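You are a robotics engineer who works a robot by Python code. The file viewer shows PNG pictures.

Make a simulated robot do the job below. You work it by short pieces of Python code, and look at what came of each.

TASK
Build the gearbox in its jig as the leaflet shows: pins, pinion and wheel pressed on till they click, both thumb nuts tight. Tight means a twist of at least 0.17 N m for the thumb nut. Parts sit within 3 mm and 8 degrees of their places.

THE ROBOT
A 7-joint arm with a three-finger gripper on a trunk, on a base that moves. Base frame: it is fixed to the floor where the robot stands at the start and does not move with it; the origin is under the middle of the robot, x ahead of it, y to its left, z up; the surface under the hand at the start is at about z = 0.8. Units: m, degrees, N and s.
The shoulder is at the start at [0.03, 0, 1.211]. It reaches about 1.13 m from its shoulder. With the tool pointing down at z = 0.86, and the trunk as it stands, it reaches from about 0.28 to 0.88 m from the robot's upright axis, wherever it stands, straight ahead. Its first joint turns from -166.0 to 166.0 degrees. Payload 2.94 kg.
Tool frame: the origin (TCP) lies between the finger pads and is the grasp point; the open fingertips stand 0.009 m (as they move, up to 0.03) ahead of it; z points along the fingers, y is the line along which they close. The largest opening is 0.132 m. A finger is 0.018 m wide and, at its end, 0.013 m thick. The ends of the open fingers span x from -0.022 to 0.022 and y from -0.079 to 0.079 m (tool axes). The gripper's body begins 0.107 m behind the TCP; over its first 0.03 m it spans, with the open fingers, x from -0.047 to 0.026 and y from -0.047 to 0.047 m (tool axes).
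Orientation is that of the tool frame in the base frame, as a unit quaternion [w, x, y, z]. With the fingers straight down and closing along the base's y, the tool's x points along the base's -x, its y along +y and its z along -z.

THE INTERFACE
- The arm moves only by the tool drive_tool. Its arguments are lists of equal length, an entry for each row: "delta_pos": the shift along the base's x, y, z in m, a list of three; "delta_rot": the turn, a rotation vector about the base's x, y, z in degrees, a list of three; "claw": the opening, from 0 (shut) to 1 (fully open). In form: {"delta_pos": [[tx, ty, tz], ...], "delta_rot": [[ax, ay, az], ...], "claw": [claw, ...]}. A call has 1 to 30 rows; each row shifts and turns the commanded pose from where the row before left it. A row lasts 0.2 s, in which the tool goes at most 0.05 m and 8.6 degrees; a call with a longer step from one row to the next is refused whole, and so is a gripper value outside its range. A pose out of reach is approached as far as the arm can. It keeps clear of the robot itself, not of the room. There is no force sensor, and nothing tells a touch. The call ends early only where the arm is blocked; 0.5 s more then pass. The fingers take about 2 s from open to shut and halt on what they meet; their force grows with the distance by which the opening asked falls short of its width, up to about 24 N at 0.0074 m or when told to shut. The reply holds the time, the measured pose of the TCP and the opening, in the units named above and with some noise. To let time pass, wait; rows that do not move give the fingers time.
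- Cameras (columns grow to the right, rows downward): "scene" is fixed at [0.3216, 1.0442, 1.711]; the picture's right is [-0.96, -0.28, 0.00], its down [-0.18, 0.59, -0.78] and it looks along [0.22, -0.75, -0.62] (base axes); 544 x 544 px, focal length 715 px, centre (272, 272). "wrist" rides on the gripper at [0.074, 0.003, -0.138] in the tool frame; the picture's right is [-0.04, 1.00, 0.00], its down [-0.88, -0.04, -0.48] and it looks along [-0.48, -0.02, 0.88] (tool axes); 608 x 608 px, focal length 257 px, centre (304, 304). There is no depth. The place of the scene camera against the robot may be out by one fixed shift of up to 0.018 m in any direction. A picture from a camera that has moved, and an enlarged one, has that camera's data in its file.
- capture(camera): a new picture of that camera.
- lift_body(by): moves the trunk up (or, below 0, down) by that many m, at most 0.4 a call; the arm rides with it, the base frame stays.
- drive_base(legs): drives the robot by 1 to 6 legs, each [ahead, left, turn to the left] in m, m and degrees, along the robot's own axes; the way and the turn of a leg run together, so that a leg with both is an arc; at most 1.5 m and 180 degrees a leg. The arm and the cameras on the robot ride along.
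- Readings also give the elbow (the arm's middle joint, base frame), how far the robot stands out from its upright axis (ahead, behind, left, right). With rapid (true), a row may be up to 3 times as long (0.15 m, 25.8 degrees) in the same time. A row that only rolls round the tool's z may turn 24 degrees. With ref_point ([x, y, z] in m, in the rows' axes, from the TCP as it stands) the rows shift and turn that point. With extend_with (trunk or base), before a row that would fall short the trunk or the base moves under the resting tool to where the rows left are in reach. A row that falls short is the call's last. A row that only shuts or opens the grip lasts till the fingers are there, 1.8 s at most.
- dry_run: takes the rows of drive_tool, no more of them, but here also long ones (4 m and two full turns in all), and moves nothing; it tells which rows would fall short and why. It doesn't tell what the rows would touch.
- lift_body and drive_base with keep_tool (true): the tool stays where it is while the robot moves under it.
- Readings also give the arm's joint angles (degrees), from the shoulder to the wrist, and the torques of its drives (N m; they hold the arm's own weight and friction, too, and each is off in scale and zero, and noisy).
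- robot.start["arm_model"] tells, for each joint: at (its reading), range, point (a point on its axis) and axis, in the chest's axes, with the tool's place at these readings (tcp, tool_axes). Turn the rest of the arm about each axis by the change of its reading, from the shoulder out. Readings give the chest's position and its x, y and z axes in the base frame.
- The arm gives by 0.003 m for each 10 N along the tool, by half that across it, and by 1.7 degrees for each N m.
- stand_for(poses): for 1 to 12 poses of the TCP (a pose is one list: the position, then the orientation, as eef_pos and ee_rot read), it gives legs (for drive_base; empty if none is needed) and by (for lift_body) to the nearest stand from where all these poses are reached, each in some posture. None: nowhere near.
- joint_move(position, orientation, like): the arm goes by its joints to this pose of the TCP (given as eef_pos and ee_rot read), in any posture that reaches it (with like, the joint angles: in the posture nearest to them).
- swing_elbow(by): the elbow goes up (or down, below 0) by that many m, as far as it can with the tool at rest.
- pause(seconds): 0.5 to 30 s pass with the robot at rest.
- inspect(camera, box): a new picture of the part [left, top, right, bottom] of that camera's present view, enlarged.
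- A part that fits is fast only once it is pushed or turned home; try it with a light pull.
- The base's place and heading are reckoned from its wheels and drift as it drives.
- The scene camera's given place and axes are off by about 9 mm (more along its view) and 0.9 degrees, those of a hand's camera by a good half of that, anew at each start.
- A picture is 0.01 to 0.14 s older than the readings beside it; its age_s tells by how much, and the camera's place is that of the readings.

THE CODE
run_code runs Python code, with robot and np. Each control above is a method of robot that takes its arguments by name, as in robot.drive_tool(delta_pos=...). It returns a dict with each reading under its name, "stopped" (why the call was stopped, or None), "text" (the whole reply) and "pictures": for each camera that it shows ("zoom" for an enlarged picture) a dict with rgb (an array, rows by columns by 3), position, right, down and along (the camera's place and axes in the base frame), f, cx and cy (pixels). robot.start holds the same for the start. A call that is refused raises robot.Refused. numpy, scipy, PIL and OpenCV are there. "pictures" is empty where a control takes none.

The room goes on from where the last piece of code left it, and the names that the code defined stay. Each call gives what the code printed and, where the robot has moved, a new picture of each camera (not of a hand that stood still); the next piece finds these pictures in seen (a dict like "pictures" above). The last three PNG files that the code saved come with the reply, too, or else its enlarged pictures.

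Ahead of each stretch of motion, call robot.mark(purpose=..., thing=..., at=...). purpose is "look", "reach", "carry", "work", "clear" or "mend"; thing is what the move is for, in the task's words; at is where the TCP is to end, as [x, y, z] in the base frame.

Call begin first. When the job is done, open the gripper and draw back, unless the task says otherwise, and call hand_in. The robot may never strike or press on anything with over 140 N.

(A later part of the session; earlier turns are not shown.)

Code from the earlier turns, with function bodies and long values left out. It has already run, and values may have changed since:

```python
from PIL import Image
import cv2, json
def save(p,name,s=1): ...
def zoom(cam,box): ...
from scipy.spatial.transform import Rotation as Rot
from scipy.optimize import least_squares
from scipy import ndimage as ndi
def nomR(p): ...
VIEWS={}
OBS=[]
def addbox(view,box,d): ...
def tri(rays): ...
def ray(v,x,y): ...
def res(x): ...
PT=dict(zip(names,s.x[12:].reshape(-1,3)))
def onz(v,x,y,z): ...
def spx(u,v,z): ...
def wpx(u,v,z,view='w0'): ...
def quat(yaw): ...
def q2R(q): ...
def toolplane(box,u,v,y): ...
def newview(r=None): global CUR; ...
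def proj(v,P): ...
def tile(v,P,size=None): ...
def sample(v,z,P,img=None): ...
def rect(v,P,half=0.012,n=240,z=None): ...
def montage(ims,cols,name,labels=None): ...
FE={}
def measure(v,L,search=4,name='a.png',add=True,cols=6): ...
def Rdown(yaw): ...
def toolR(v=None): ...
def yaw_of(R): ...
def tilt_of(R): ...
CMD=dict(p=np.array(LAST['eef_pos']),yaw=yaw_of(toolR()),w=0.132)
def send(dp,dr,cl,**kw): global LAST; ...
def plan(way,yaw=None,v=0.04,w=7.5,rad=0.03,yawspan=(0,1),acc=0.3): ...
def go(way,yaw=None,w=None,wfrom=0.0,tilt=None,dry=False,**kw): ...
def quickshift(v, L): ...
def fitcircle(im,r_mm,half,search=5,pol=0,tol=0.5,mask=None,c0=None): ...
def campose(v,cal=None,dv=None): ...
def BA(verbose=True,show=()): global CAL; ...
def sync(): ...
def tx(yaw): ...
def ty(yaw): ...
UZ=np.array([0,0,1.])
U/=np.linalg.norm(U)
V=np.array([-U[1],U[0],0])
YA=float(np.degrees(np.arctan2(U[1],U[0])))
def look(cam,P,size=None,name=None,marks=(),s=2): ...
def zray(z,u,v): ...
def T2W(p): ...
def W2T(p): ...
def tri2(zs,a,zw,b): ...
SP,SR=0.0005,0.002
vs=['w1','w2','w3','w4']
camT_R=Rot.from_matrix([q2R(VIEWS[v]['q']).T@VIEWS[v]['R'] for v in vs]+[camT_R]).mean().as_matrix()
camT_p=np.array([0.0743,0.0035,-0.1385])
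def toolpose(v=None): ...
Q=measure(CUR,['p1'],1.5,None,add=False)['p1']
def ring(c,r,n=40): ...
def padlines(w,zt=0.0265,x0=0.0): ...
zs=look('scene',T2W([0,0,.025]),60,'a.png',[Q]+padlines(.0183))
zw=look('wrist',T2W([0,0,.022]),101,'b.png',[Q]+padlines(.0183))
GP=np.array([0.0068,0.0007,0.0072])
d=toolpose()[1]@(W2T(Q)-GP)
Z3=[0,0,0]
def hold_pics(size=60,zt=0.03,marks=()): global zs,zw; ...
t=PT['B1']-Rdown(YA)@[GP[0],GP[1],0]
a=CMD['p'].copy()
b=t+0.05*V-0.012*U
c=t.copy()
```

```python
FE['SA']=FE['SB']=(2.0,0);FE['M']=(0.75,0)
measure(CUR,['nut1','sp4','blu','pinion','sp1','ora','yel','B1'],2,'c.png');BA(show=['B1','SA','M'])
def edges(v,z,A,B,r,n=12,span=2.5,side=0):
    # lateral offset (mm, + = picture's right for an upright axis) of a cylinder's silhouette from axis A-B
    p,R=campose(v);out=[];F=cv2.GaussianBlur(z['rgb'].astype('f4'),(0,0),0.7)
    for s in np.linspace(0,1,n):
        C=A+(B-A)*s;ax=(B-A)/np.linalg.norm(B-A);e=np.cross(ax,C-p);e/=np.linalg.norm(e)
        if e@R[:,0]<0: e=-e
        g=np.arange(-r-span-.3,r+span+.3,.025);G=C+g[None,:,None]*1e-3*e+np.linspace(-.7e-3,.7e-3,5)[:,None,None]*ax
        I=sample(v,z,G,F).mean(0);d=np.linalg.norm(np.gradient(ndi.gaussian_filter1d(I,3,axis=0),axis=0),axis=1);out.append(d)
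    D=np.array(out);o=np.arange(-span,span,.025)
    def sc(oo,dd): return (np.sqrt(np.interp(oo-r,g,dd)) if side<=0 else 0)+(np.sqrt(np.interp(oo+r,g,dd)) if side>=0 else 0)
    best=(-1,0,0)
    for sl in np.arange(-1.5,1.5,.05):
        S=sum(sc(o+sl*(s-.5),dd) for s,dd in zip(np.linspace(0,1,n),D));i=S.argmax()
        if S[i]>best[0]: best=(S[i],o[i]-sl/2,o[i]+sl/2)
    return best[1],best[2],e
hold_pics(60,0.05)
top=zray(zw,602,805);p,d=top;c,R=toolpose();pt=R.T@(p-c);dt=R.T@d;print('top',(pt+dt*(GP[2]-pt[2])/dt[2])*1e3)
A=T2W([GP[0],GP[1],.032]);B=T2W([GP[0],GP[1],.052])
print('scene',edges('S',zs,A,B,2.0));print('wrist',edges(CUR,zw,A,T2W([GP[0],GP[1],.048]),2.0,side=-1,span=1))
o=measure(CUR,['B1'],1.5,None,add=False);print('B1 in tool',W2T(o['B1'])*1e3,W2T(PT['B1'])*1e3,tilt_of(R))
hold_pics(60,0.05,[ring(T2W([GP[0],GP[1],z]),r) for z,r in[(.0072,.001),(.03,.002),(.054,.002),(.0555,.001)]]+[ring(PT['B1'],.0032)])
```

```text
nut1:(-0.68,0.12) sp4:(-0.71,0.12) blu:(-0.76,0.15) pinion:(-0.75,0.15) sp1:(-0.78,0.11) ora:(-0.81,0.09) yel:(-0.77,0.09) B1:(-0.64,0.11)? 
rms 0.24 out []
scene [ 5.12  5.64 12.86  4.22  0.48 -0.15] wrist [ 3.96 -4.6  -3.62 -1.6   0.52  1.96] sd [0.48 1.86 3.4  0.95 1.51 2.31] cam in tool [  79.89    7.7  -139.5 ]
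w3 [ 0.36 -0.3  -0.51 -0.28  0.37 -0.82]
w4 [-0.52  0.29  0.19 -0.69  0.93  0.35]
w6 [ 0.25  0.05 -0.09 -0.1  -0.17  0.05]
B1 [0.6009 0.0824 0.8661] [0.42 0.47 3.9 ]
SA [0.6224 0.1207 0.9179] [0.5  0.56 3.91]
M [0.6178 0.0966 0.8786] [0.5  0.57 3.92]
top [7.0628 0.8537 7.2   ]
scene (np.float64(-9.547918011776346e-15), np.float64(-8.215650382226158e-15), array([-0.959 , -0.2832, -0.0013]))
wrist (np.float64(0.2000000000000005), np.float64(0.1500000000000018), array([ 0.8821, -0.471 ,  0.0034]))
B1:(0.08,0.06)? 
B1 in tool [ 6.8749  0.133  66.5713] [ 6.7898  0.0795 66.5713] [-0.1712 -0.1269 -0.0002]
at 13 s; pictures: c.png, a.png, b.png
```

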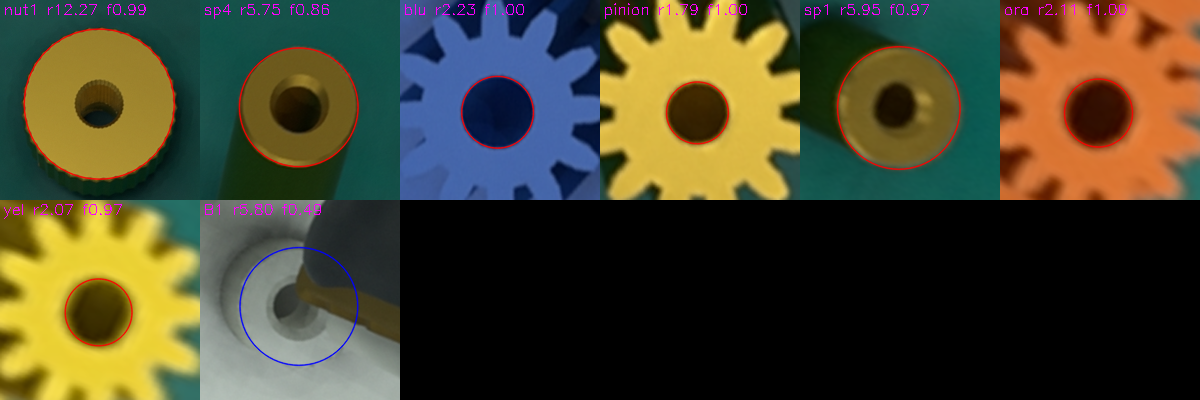

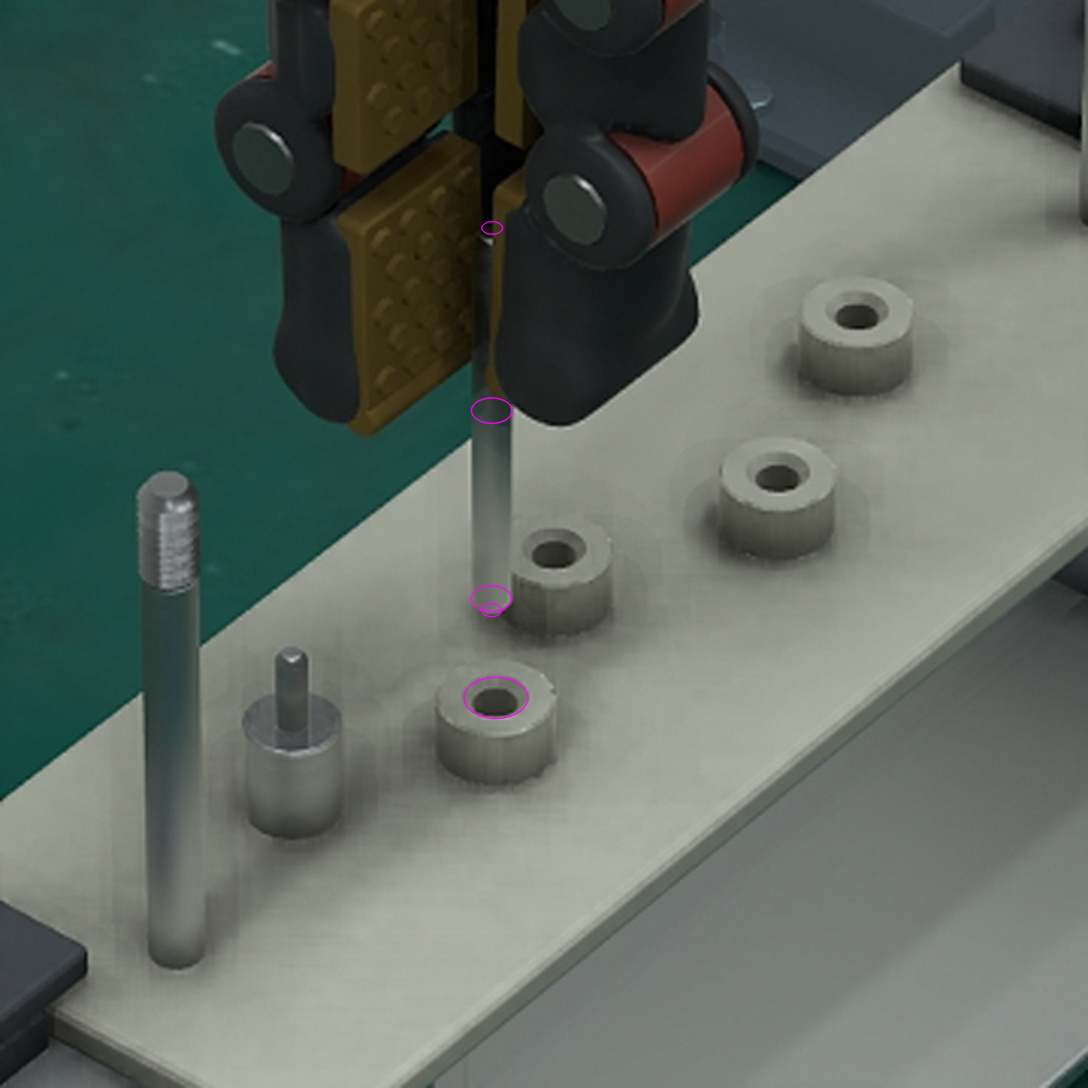

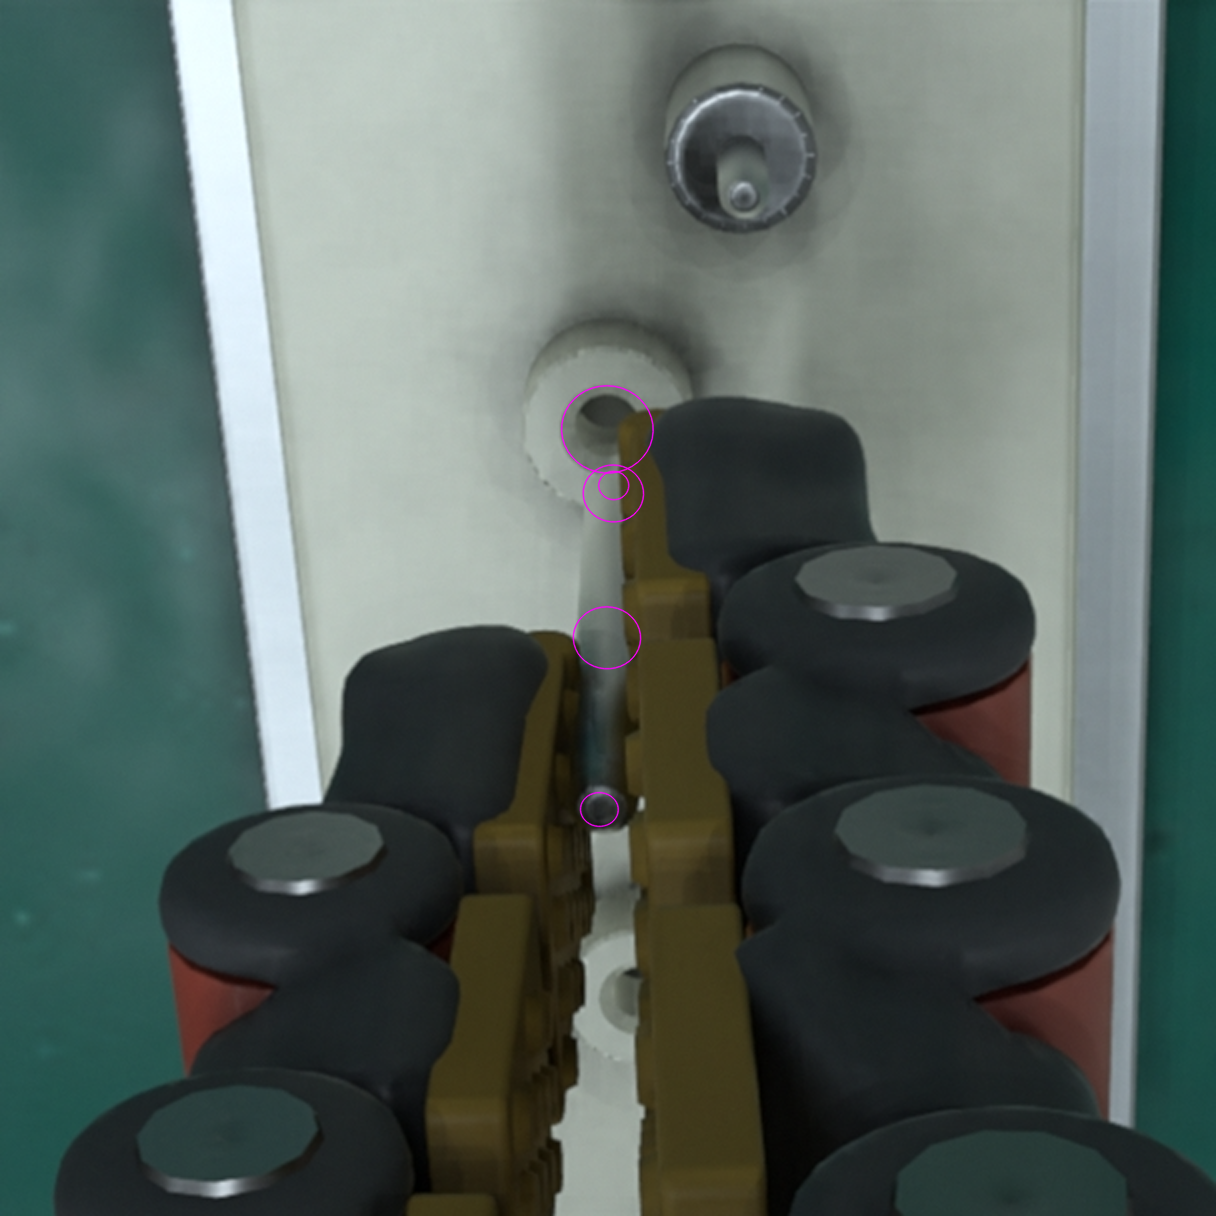

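```python
def refine(L,search=2.5):
    # pose of the present view alone, from known landmarks
    import io,contextlib
    with contextlib.redirect_stdout(io.StringIO()): measure(CUR,L,search,None)
    ob=[o for o in OBS if o[0]==CUR]
    def f(d):
        p,R=campose(CUR,dv=d);q=(np.array([PT[o[1]] for o in ob])-p)@R
        return np.r_[((q[:,:2]/q[:,2:]-np.array([o[2:4] for o in ob]))/np.array([o[4] for o in ob])[:,None]*2).ravel(),d[:3]/SP,d[3:]/SR]
    s=least_squares(f,np.zeros(6),loss='soft_l1',x_scale=1e-3);VIEWS[CUR]['d']=s.x
    p,R=toolpose();print(' refined n=%d res %.2f'%(len(ob),np.abs(s.fun[:2*len(ob)]).max() if ob else 0),p,'-cmd',((p-CMD['p'])*1e3).round(2),'yaw %.2f'%yaw_of(R),tilt_of(R)[:2].round(2))
    Image.new('RGB',(8,8)).save('z.png')
    return p
LJ=['nut1','sp4','blu','pinion','sp1','ora','yel']
sync()
d=toolpose()[1]@np.array([-0.0002,-0.0008,0]);d[2]=0
send([d-0.003*UZ,-0.005*UZ,-0.003*UZ,-0.0025*UZ,-0.0025*UZ],[Z3]*5,[0]*5);refine(LJ)
hold_pics(60,0.04)
```

```text
w7 t=14.7 pos [0.5979 0.0758 0.9183] err [ 0.6 -0.6  1.7] yaw -112.58 (+0.04) tilt [-0.2  -0.19] w 4.0 tq [-1.72, -16.23, -16.12, -4.41, 0.18, -0.41, -0.15] 
 refined n=6 res 0.45 [0.5972 0.0763 0.9187] -cmd [-0.12 -0.15  2.04] yaw -112.62 [-0.22 -0.23]
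at 15 s; pictures: scene, wrist, z.png, a.png, b.png
```

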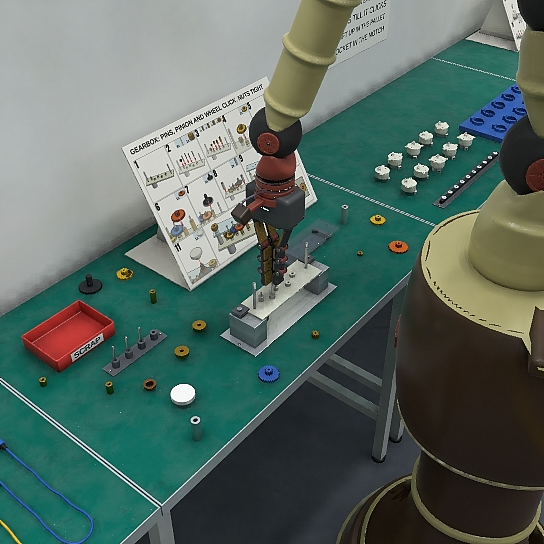

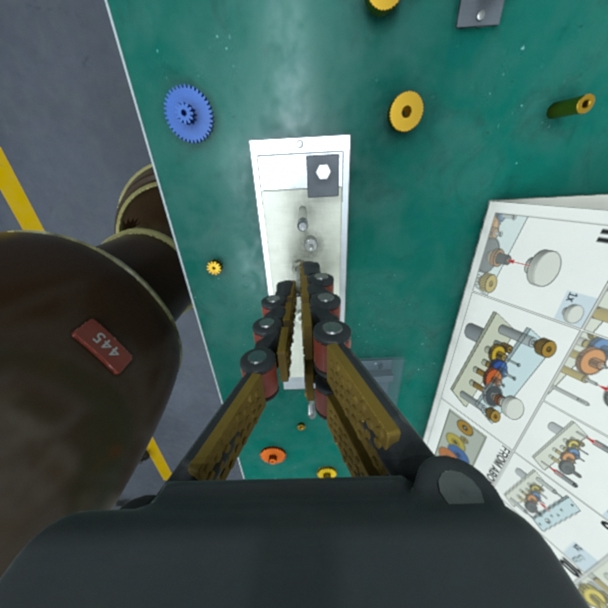

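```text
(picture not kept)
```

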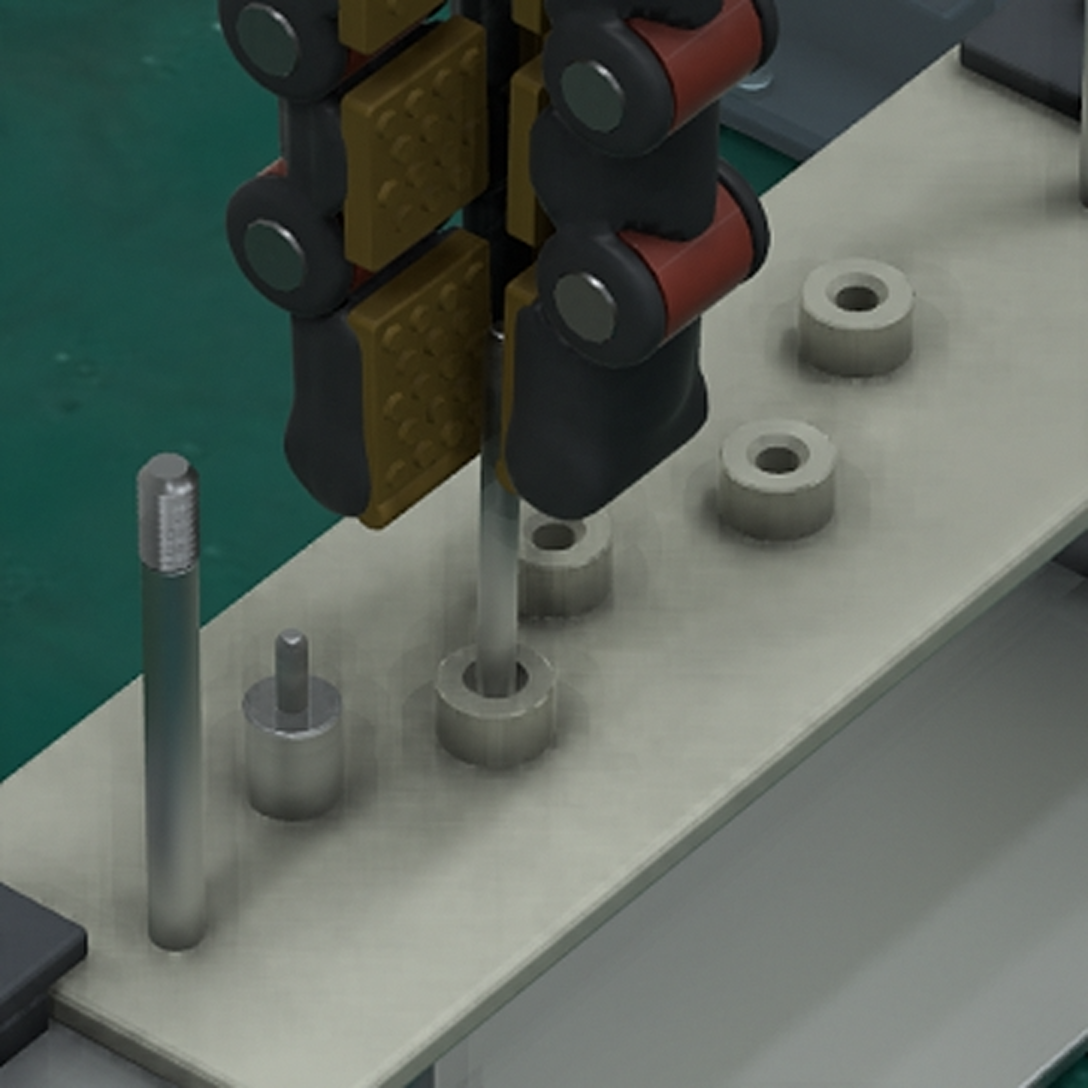

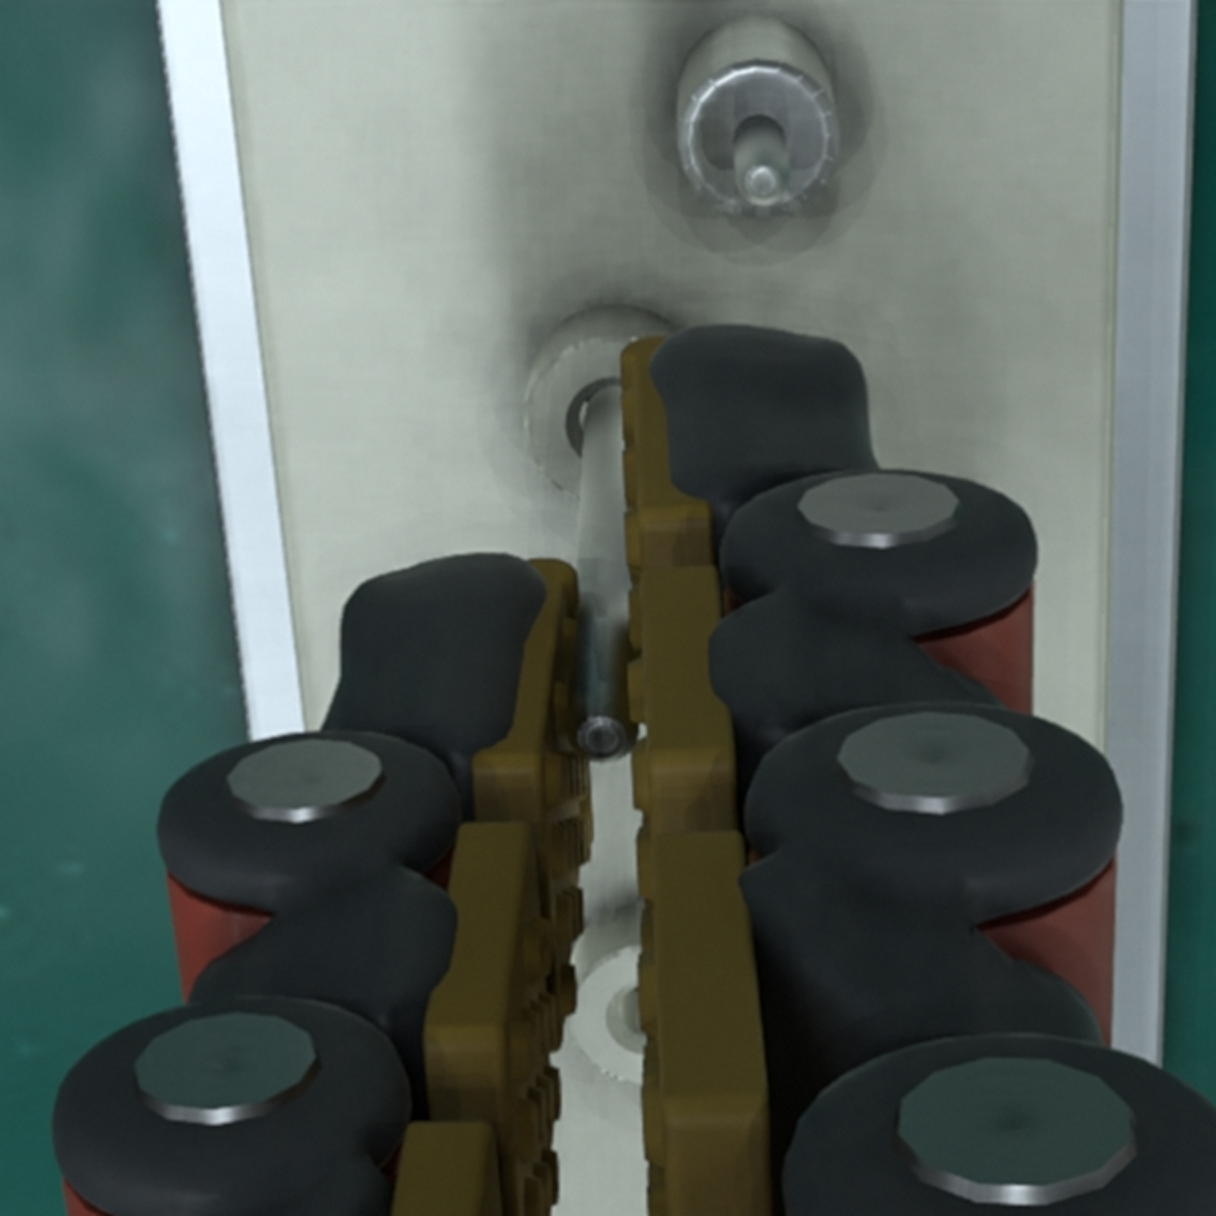

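```python
def refine(L,search=2.5):
    import io,contextlib
    with contextlib.redirect_stdout(io.StringIO()): measure(CUR,L,search,None)
    ob=[o for o in OBS if o[0]==CUR]
    def f(d):
        p,R=campose(CUR,dv=d);q=(np.array([PT[o[1]] for o in ob])-p)@R
        return np.r_[((q[:,:2]/q[:,2:]-np.array([o[2:4] for o in ob]))/np.array([o[4] for o in ob])[:,None]*2).ravel(),d[:3]/SP,d[3:]/SR]
    s=least_squares(f,np.zeros(6),loss='soft_l1',x_scale=1e-3);VIEWS[CUR]['d']=s.x
    p,R=toolpose();print(' refined n=%d res %.2f'%(len(ob),np.abs(s.fun[:2*len(ob)]).max() if ob else 0),p,'-cmd',((p-CMD['p'])*1e3).round(2),'yaw %.2f'%yaw_of(R),tilt_of(R)[:2].round(2))
    return p
def pair(size=50,zt=0.035,marks=(),name='a.png',wsize=101,P=None):
    global zs,zw
    P=T2W([0,0,zt]) if P is None else P
    zs=look('scene',P,size,None,marks,s=1.5);zw=look('wrist',P,wsize,None,marks,s=816/608)
    Image.fromarray(np.hstack([zs['im'],zw['im']])).save(name)
def pintop():
    P=T2W([0.007,0.0009,.0075]);z=tile(CUR,P);im=rect(CUR,P,.004,80,z);f=fitcircle(im,0.75,.004,2.2,1,tol=.3)
    return (W2T(P+[f['dx'],f['dy'],0])*1e3).round(2)
robot.mark(purpose='work',thing='pin',at=[0.5972,0.0763,0.911])
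send([-0.0025*UZ]*2,[Z3]*2,[0]*2);refine(LJ);print(pintop());pair()
```

```text
w8 t=15.4 pos [0.5975 0.0756 0.9152] err [ 0.2 -0.8  3.6] yaw -112.57 (+0.06) tilt [ 0.11 -0.29] w 4.0 tq [-0.75, -16.26, -15.93, -3.68, -0.27, -0.44, -0.07] 
 refined n=6 res 0.72 [0.5974 0.0761 0.9144] -cmd [ 0.08 -0.36  2.77] yaw -112.61 [ 0.   -0.24]
[6.14 0.95 7.5 ]
at 15 s; pictures: scene, wrist, a.png
```

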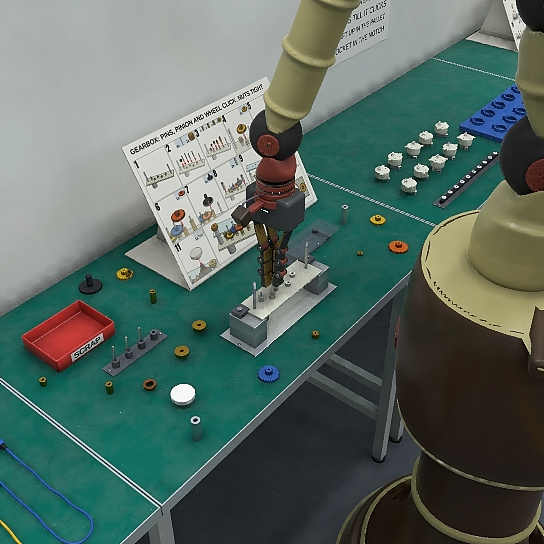

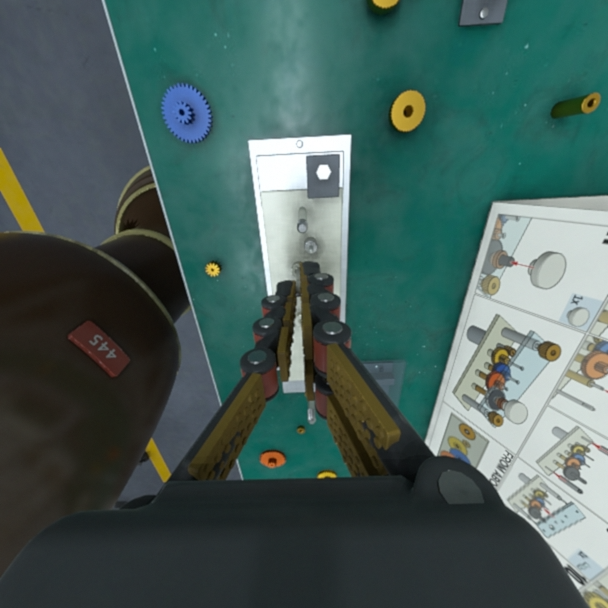

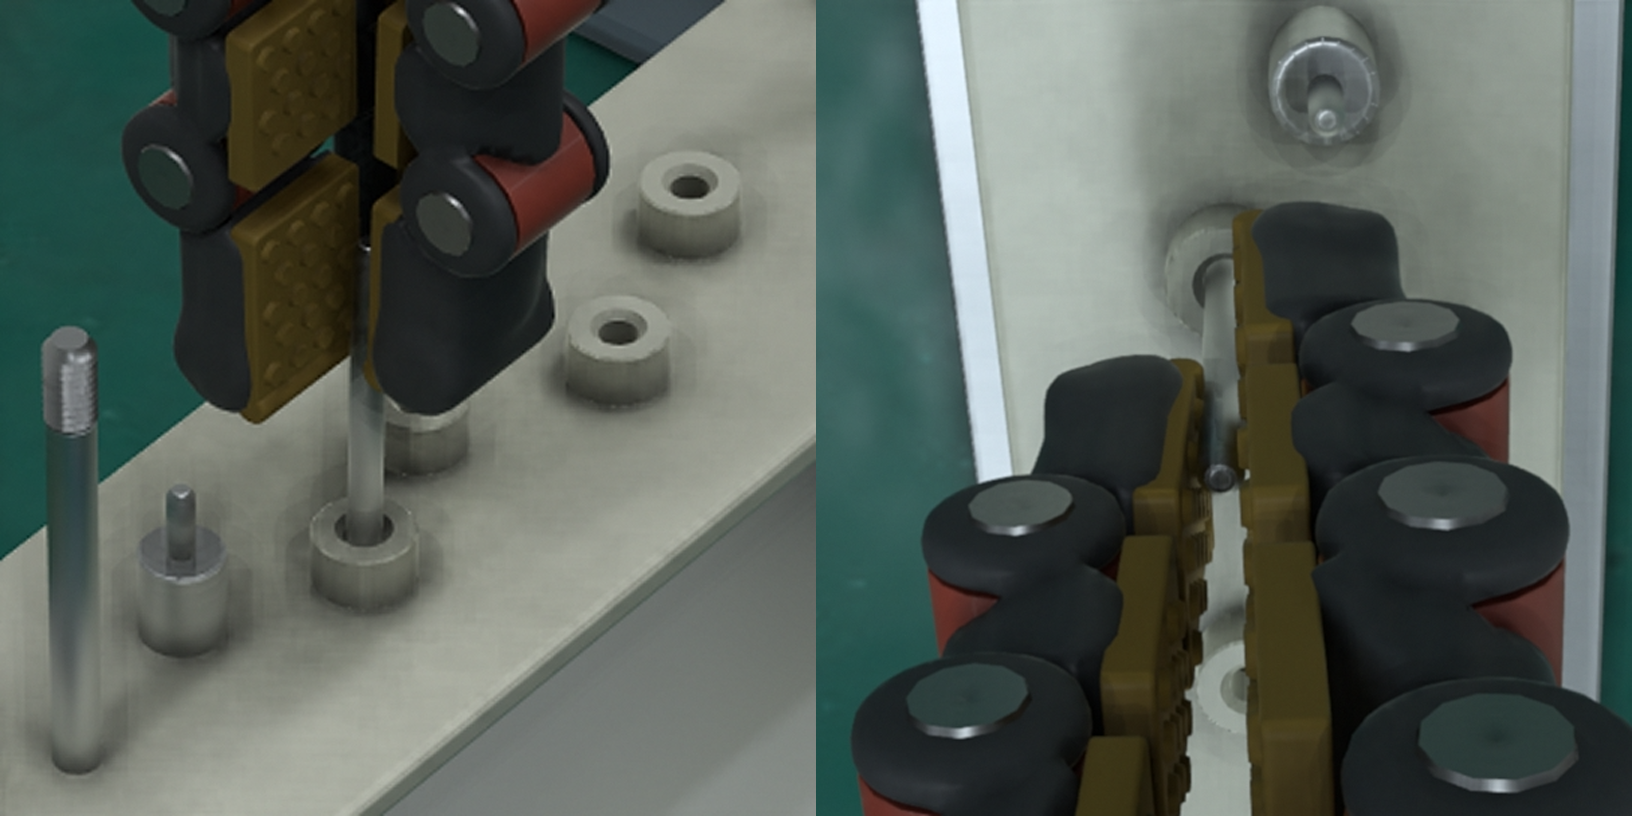

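```python
send([-0.0025*UZ]*2,[Z3]*2,[0]*2);refine(LJ);print(pintop());pair()
```

```text
w9 t=16.2 pos [0.5989 0.0766 0.9118] err [1.6 0.2 5.2] yaw -112.63 (-0.01) tilt [-0.03 -0.26] w 4.0 tq [-0.85, -13.67, -13.57, -3.34, -0.01, -0.6, -0.09] 
 refined n=7 res 2.64 [0.5974 0.0762 0.9119] -cmd [ 0.09 -0.25  5.24] yaw -112.60 [-0.05 -0.3 ]
[6.94 2.01 7.51]
at 16 s; pictures: scene, wrist, a.png
```

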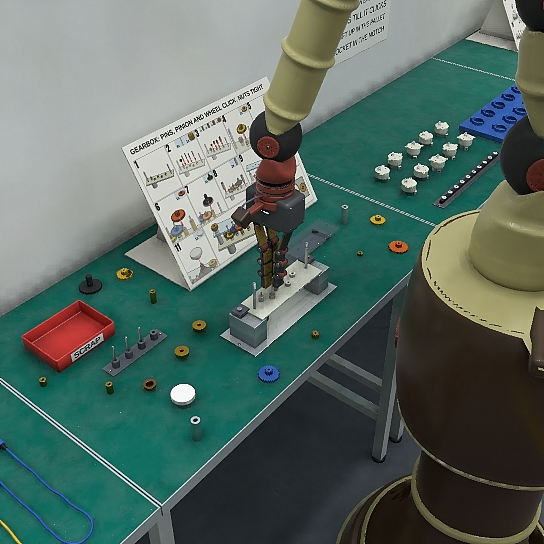

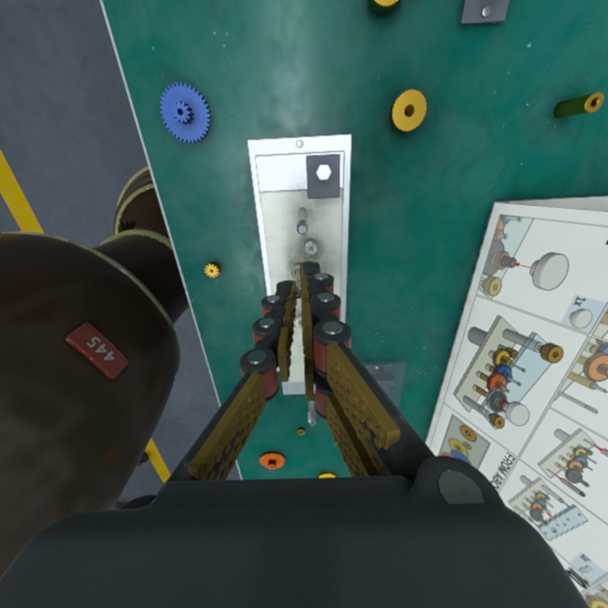

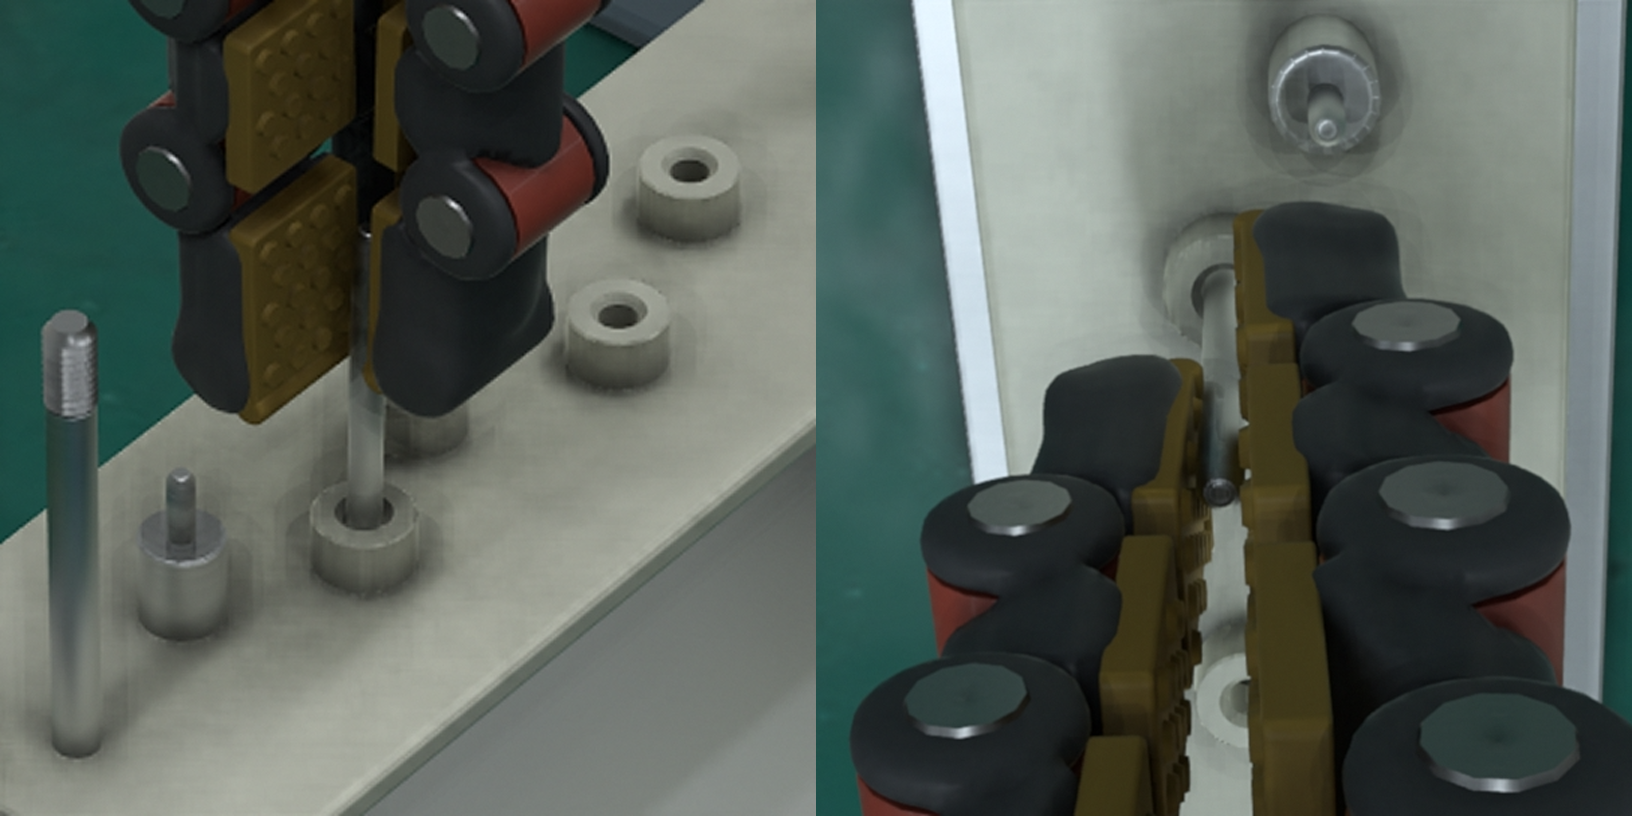

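```python
def pinz(n,z0=0.906,name='b.png'):
    ims=[]
    P=np.r_[PT[n][:2],z0]
    for v in ['S',CUR]:
        im=rect(v,P,.005,400);cv2.drawMarker(im,(200,200),(255,0,255),cv2.MARKER_CROSS,12,1);cv2.circle(im,(200,200),40,(255,0,255),1);ims.append(im)
    montage(ims,2,name)
pinz('B1',0.9065)
# plate top: foot of stud A; table: foot of parts
def vring(v,xy,r,zs_,size=30):
    return [ring([xy[0],xy[1],z],r) for z in zs_]
z=look('scene',PT['B3'],30,'a.png',[ring(PT['B3'],.006)]+[ring(PT['B3']-UZ*h,.006) for h in(.006,.007,.008)]+[ring(PT['B4'],.006),ring(PT['B4']-.007*UZ,.006)])
z=look('scene',PT['sl1']-.02*UZ,36,'c.png',[ring(PT['sl1']-UZ*h,.0075) for h in(0,.040,.042,.044)]);print(PT['sl1'],PT['B3'])
```

```text
[0.6362 0.3778 0.8438] [0.5835 0.04   0.8661]
at 16 s; pictures: b.png, a.png, c.png
```

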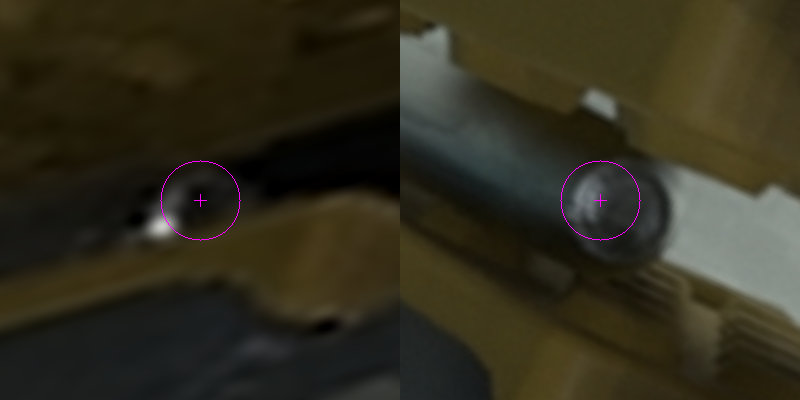

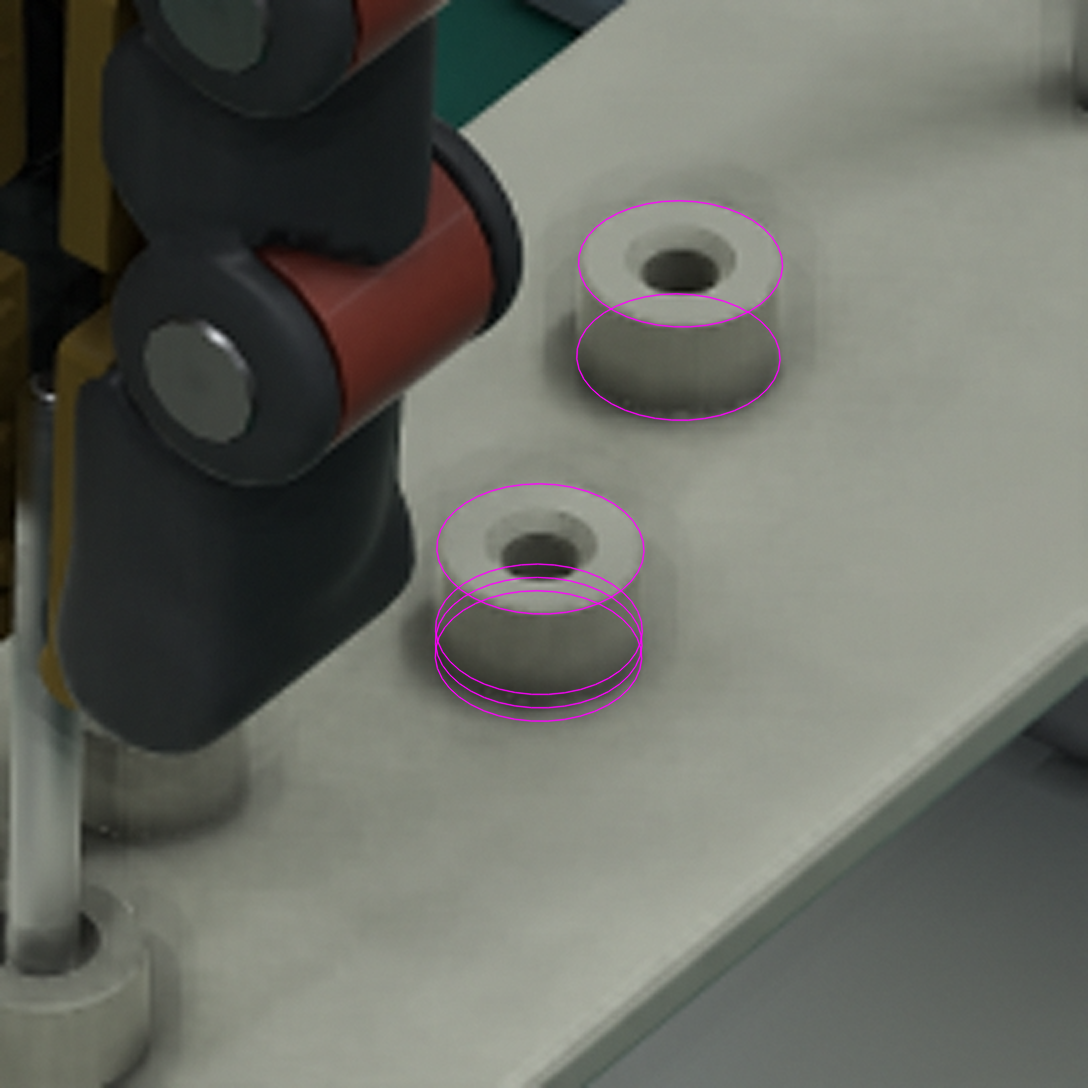

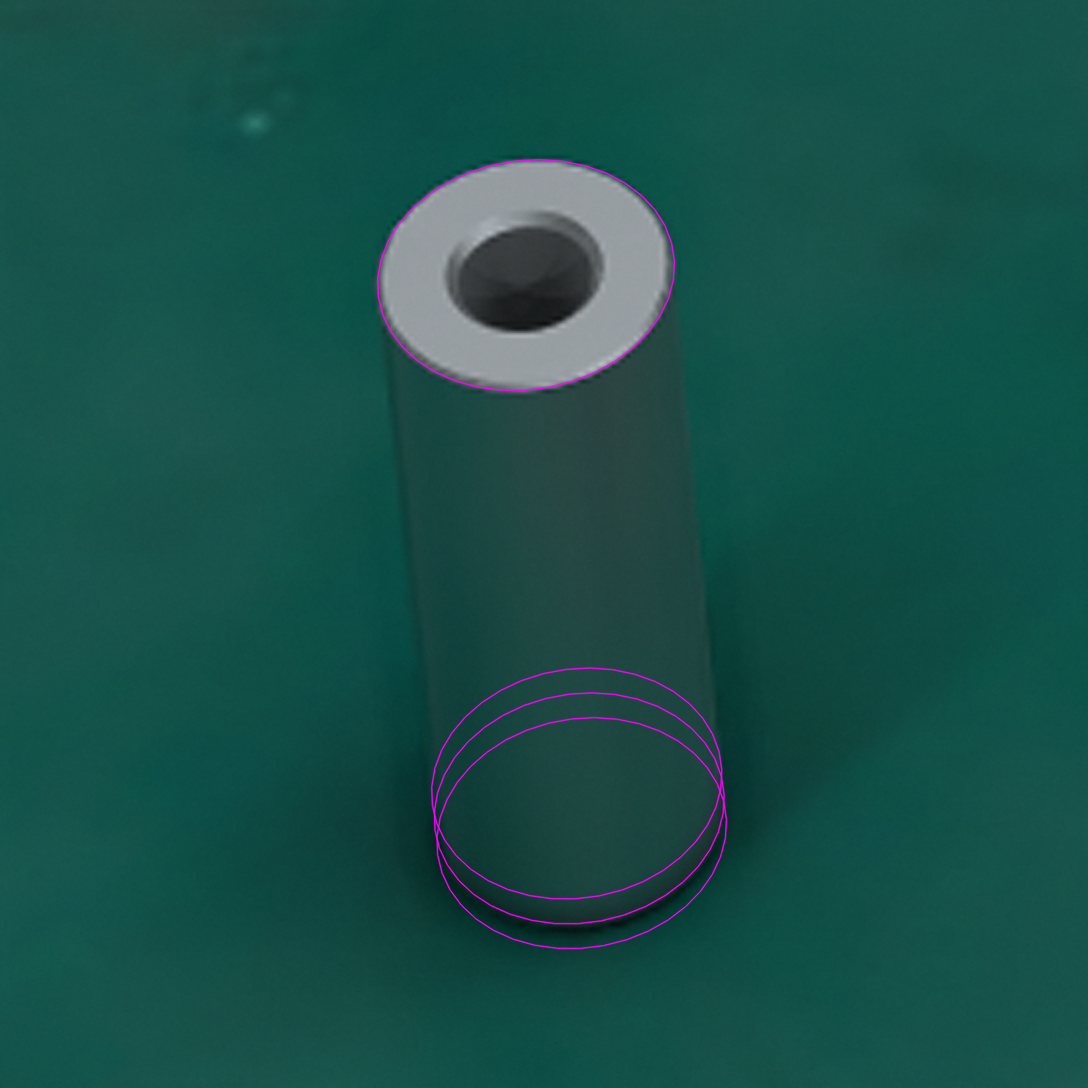

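```python
send([-0.0015*UZ]*2,[Z3]*2,[0]*2);refine(LJ[:-1]);pinz('B1',0.9065);pair()
```

```text
w10 t=16.9 pos [0.5986 0.0748 0.9078] err [ 1.3 -1.6  4.2] yaw -112.67 (-0.04) tilt [ 0.03 -0.22] w 4.0 tq [-1.42, -13.67, -13.7, -3.19, -0.02, -0.8, -0.17] 
 refined n=6 res 0.63 [0.5975 0.0761 0.9086] -cmd [ 0.17 -0.3   4.97] yaw -112.61 [-0.04 -0.29]
at 17 s; pictures: scene, wrist, b.png, a.png
```

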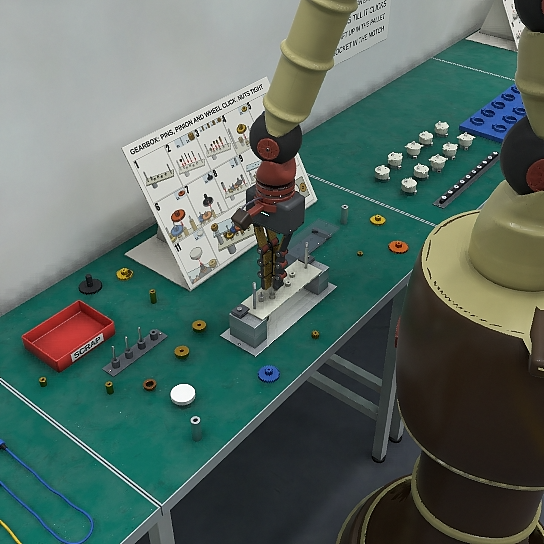

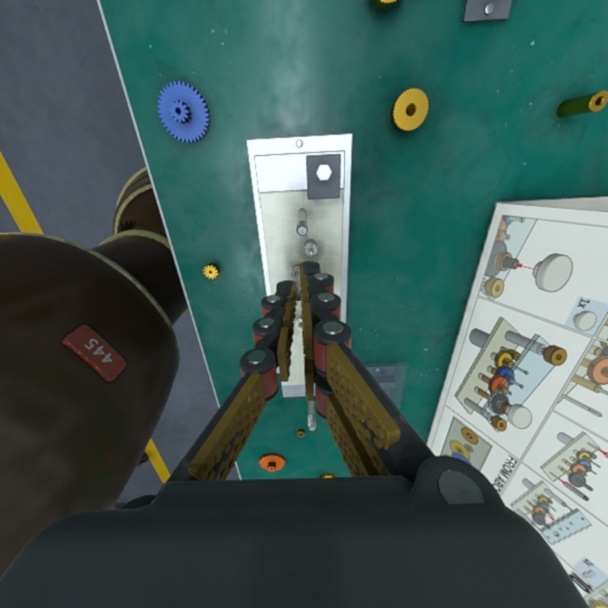

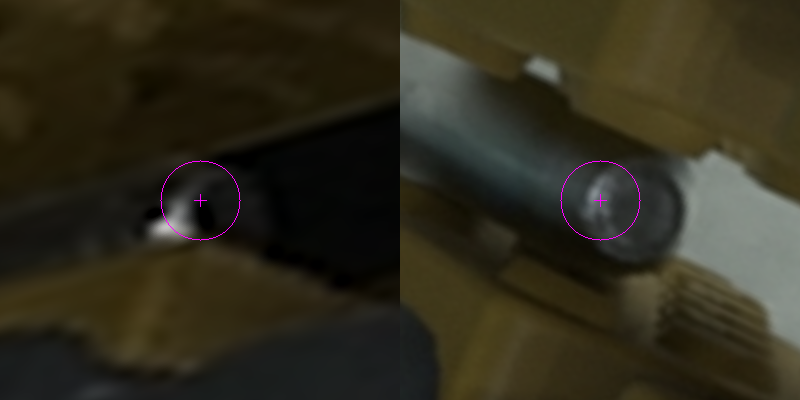

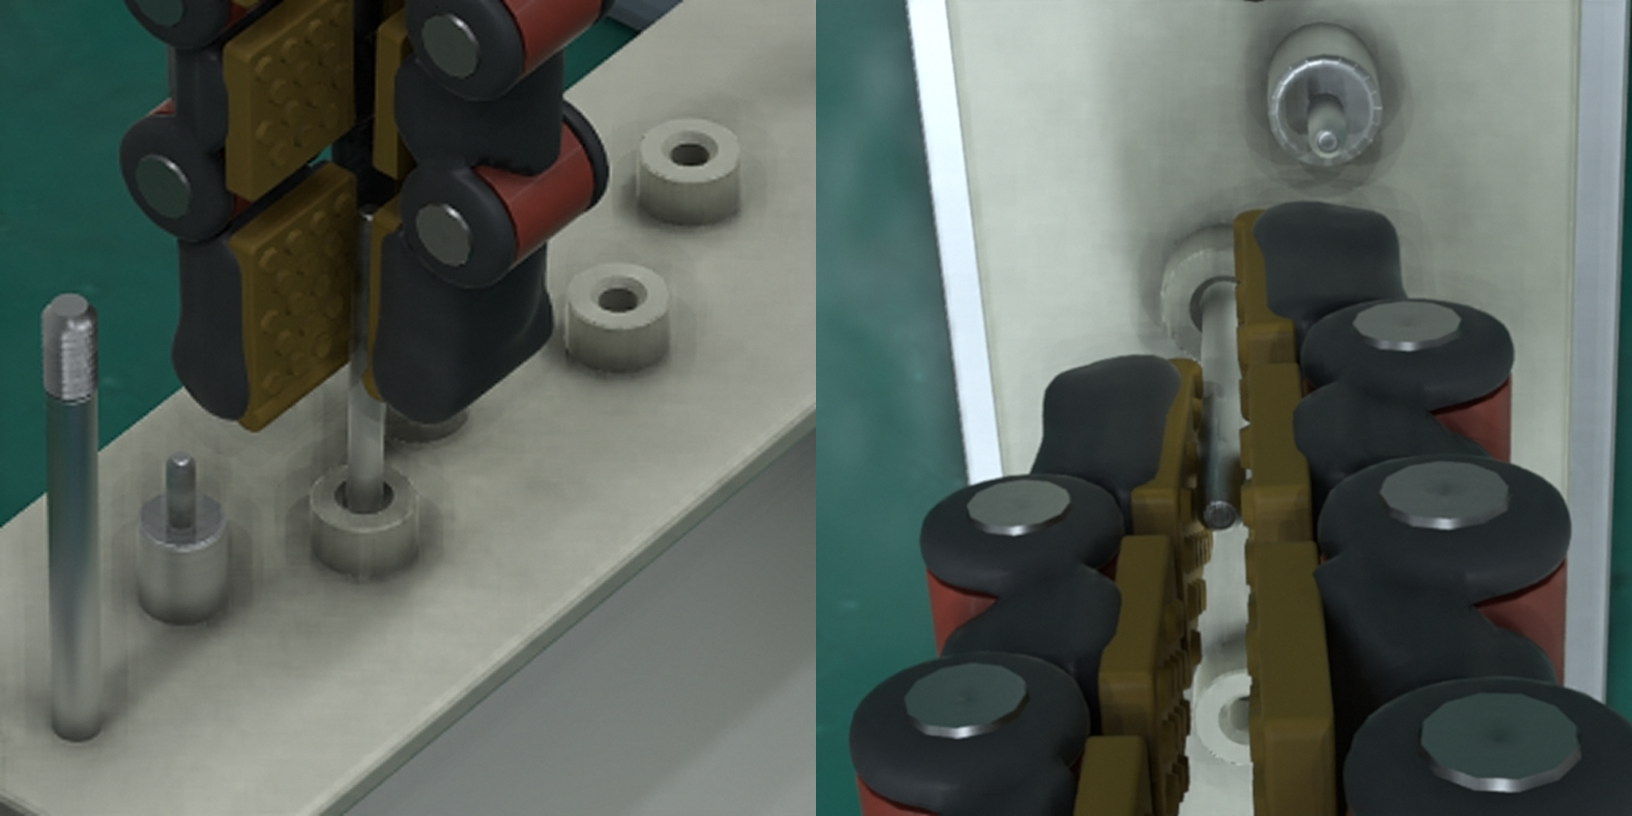

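```python
send([0.004*UZ]*2,[Z3]*2,[0]*2);refine(LJ[:-1]);pinz('B1',0.9065);pair()
```

```text
w11 t=17.5 pos [0.5984 0.0751 0.9079] err [ 1.1 -1.3 -3.7] yaw -112.63 (-0.00) tilt [-0.21 -0.18] w 4.0 tq [-1.63, -20.88, -19.03, -4.28, -0.05, 0.09, -0.12] 
 refined n=6 res 0.79 [0.5973 0.0764 0.9087] -cmd [ 0.01 -0.06 -2.96] yaw -112.63 [-0.23 -0.21]
at 18 s; pictures: scene, wrist, b.png, a.png
```

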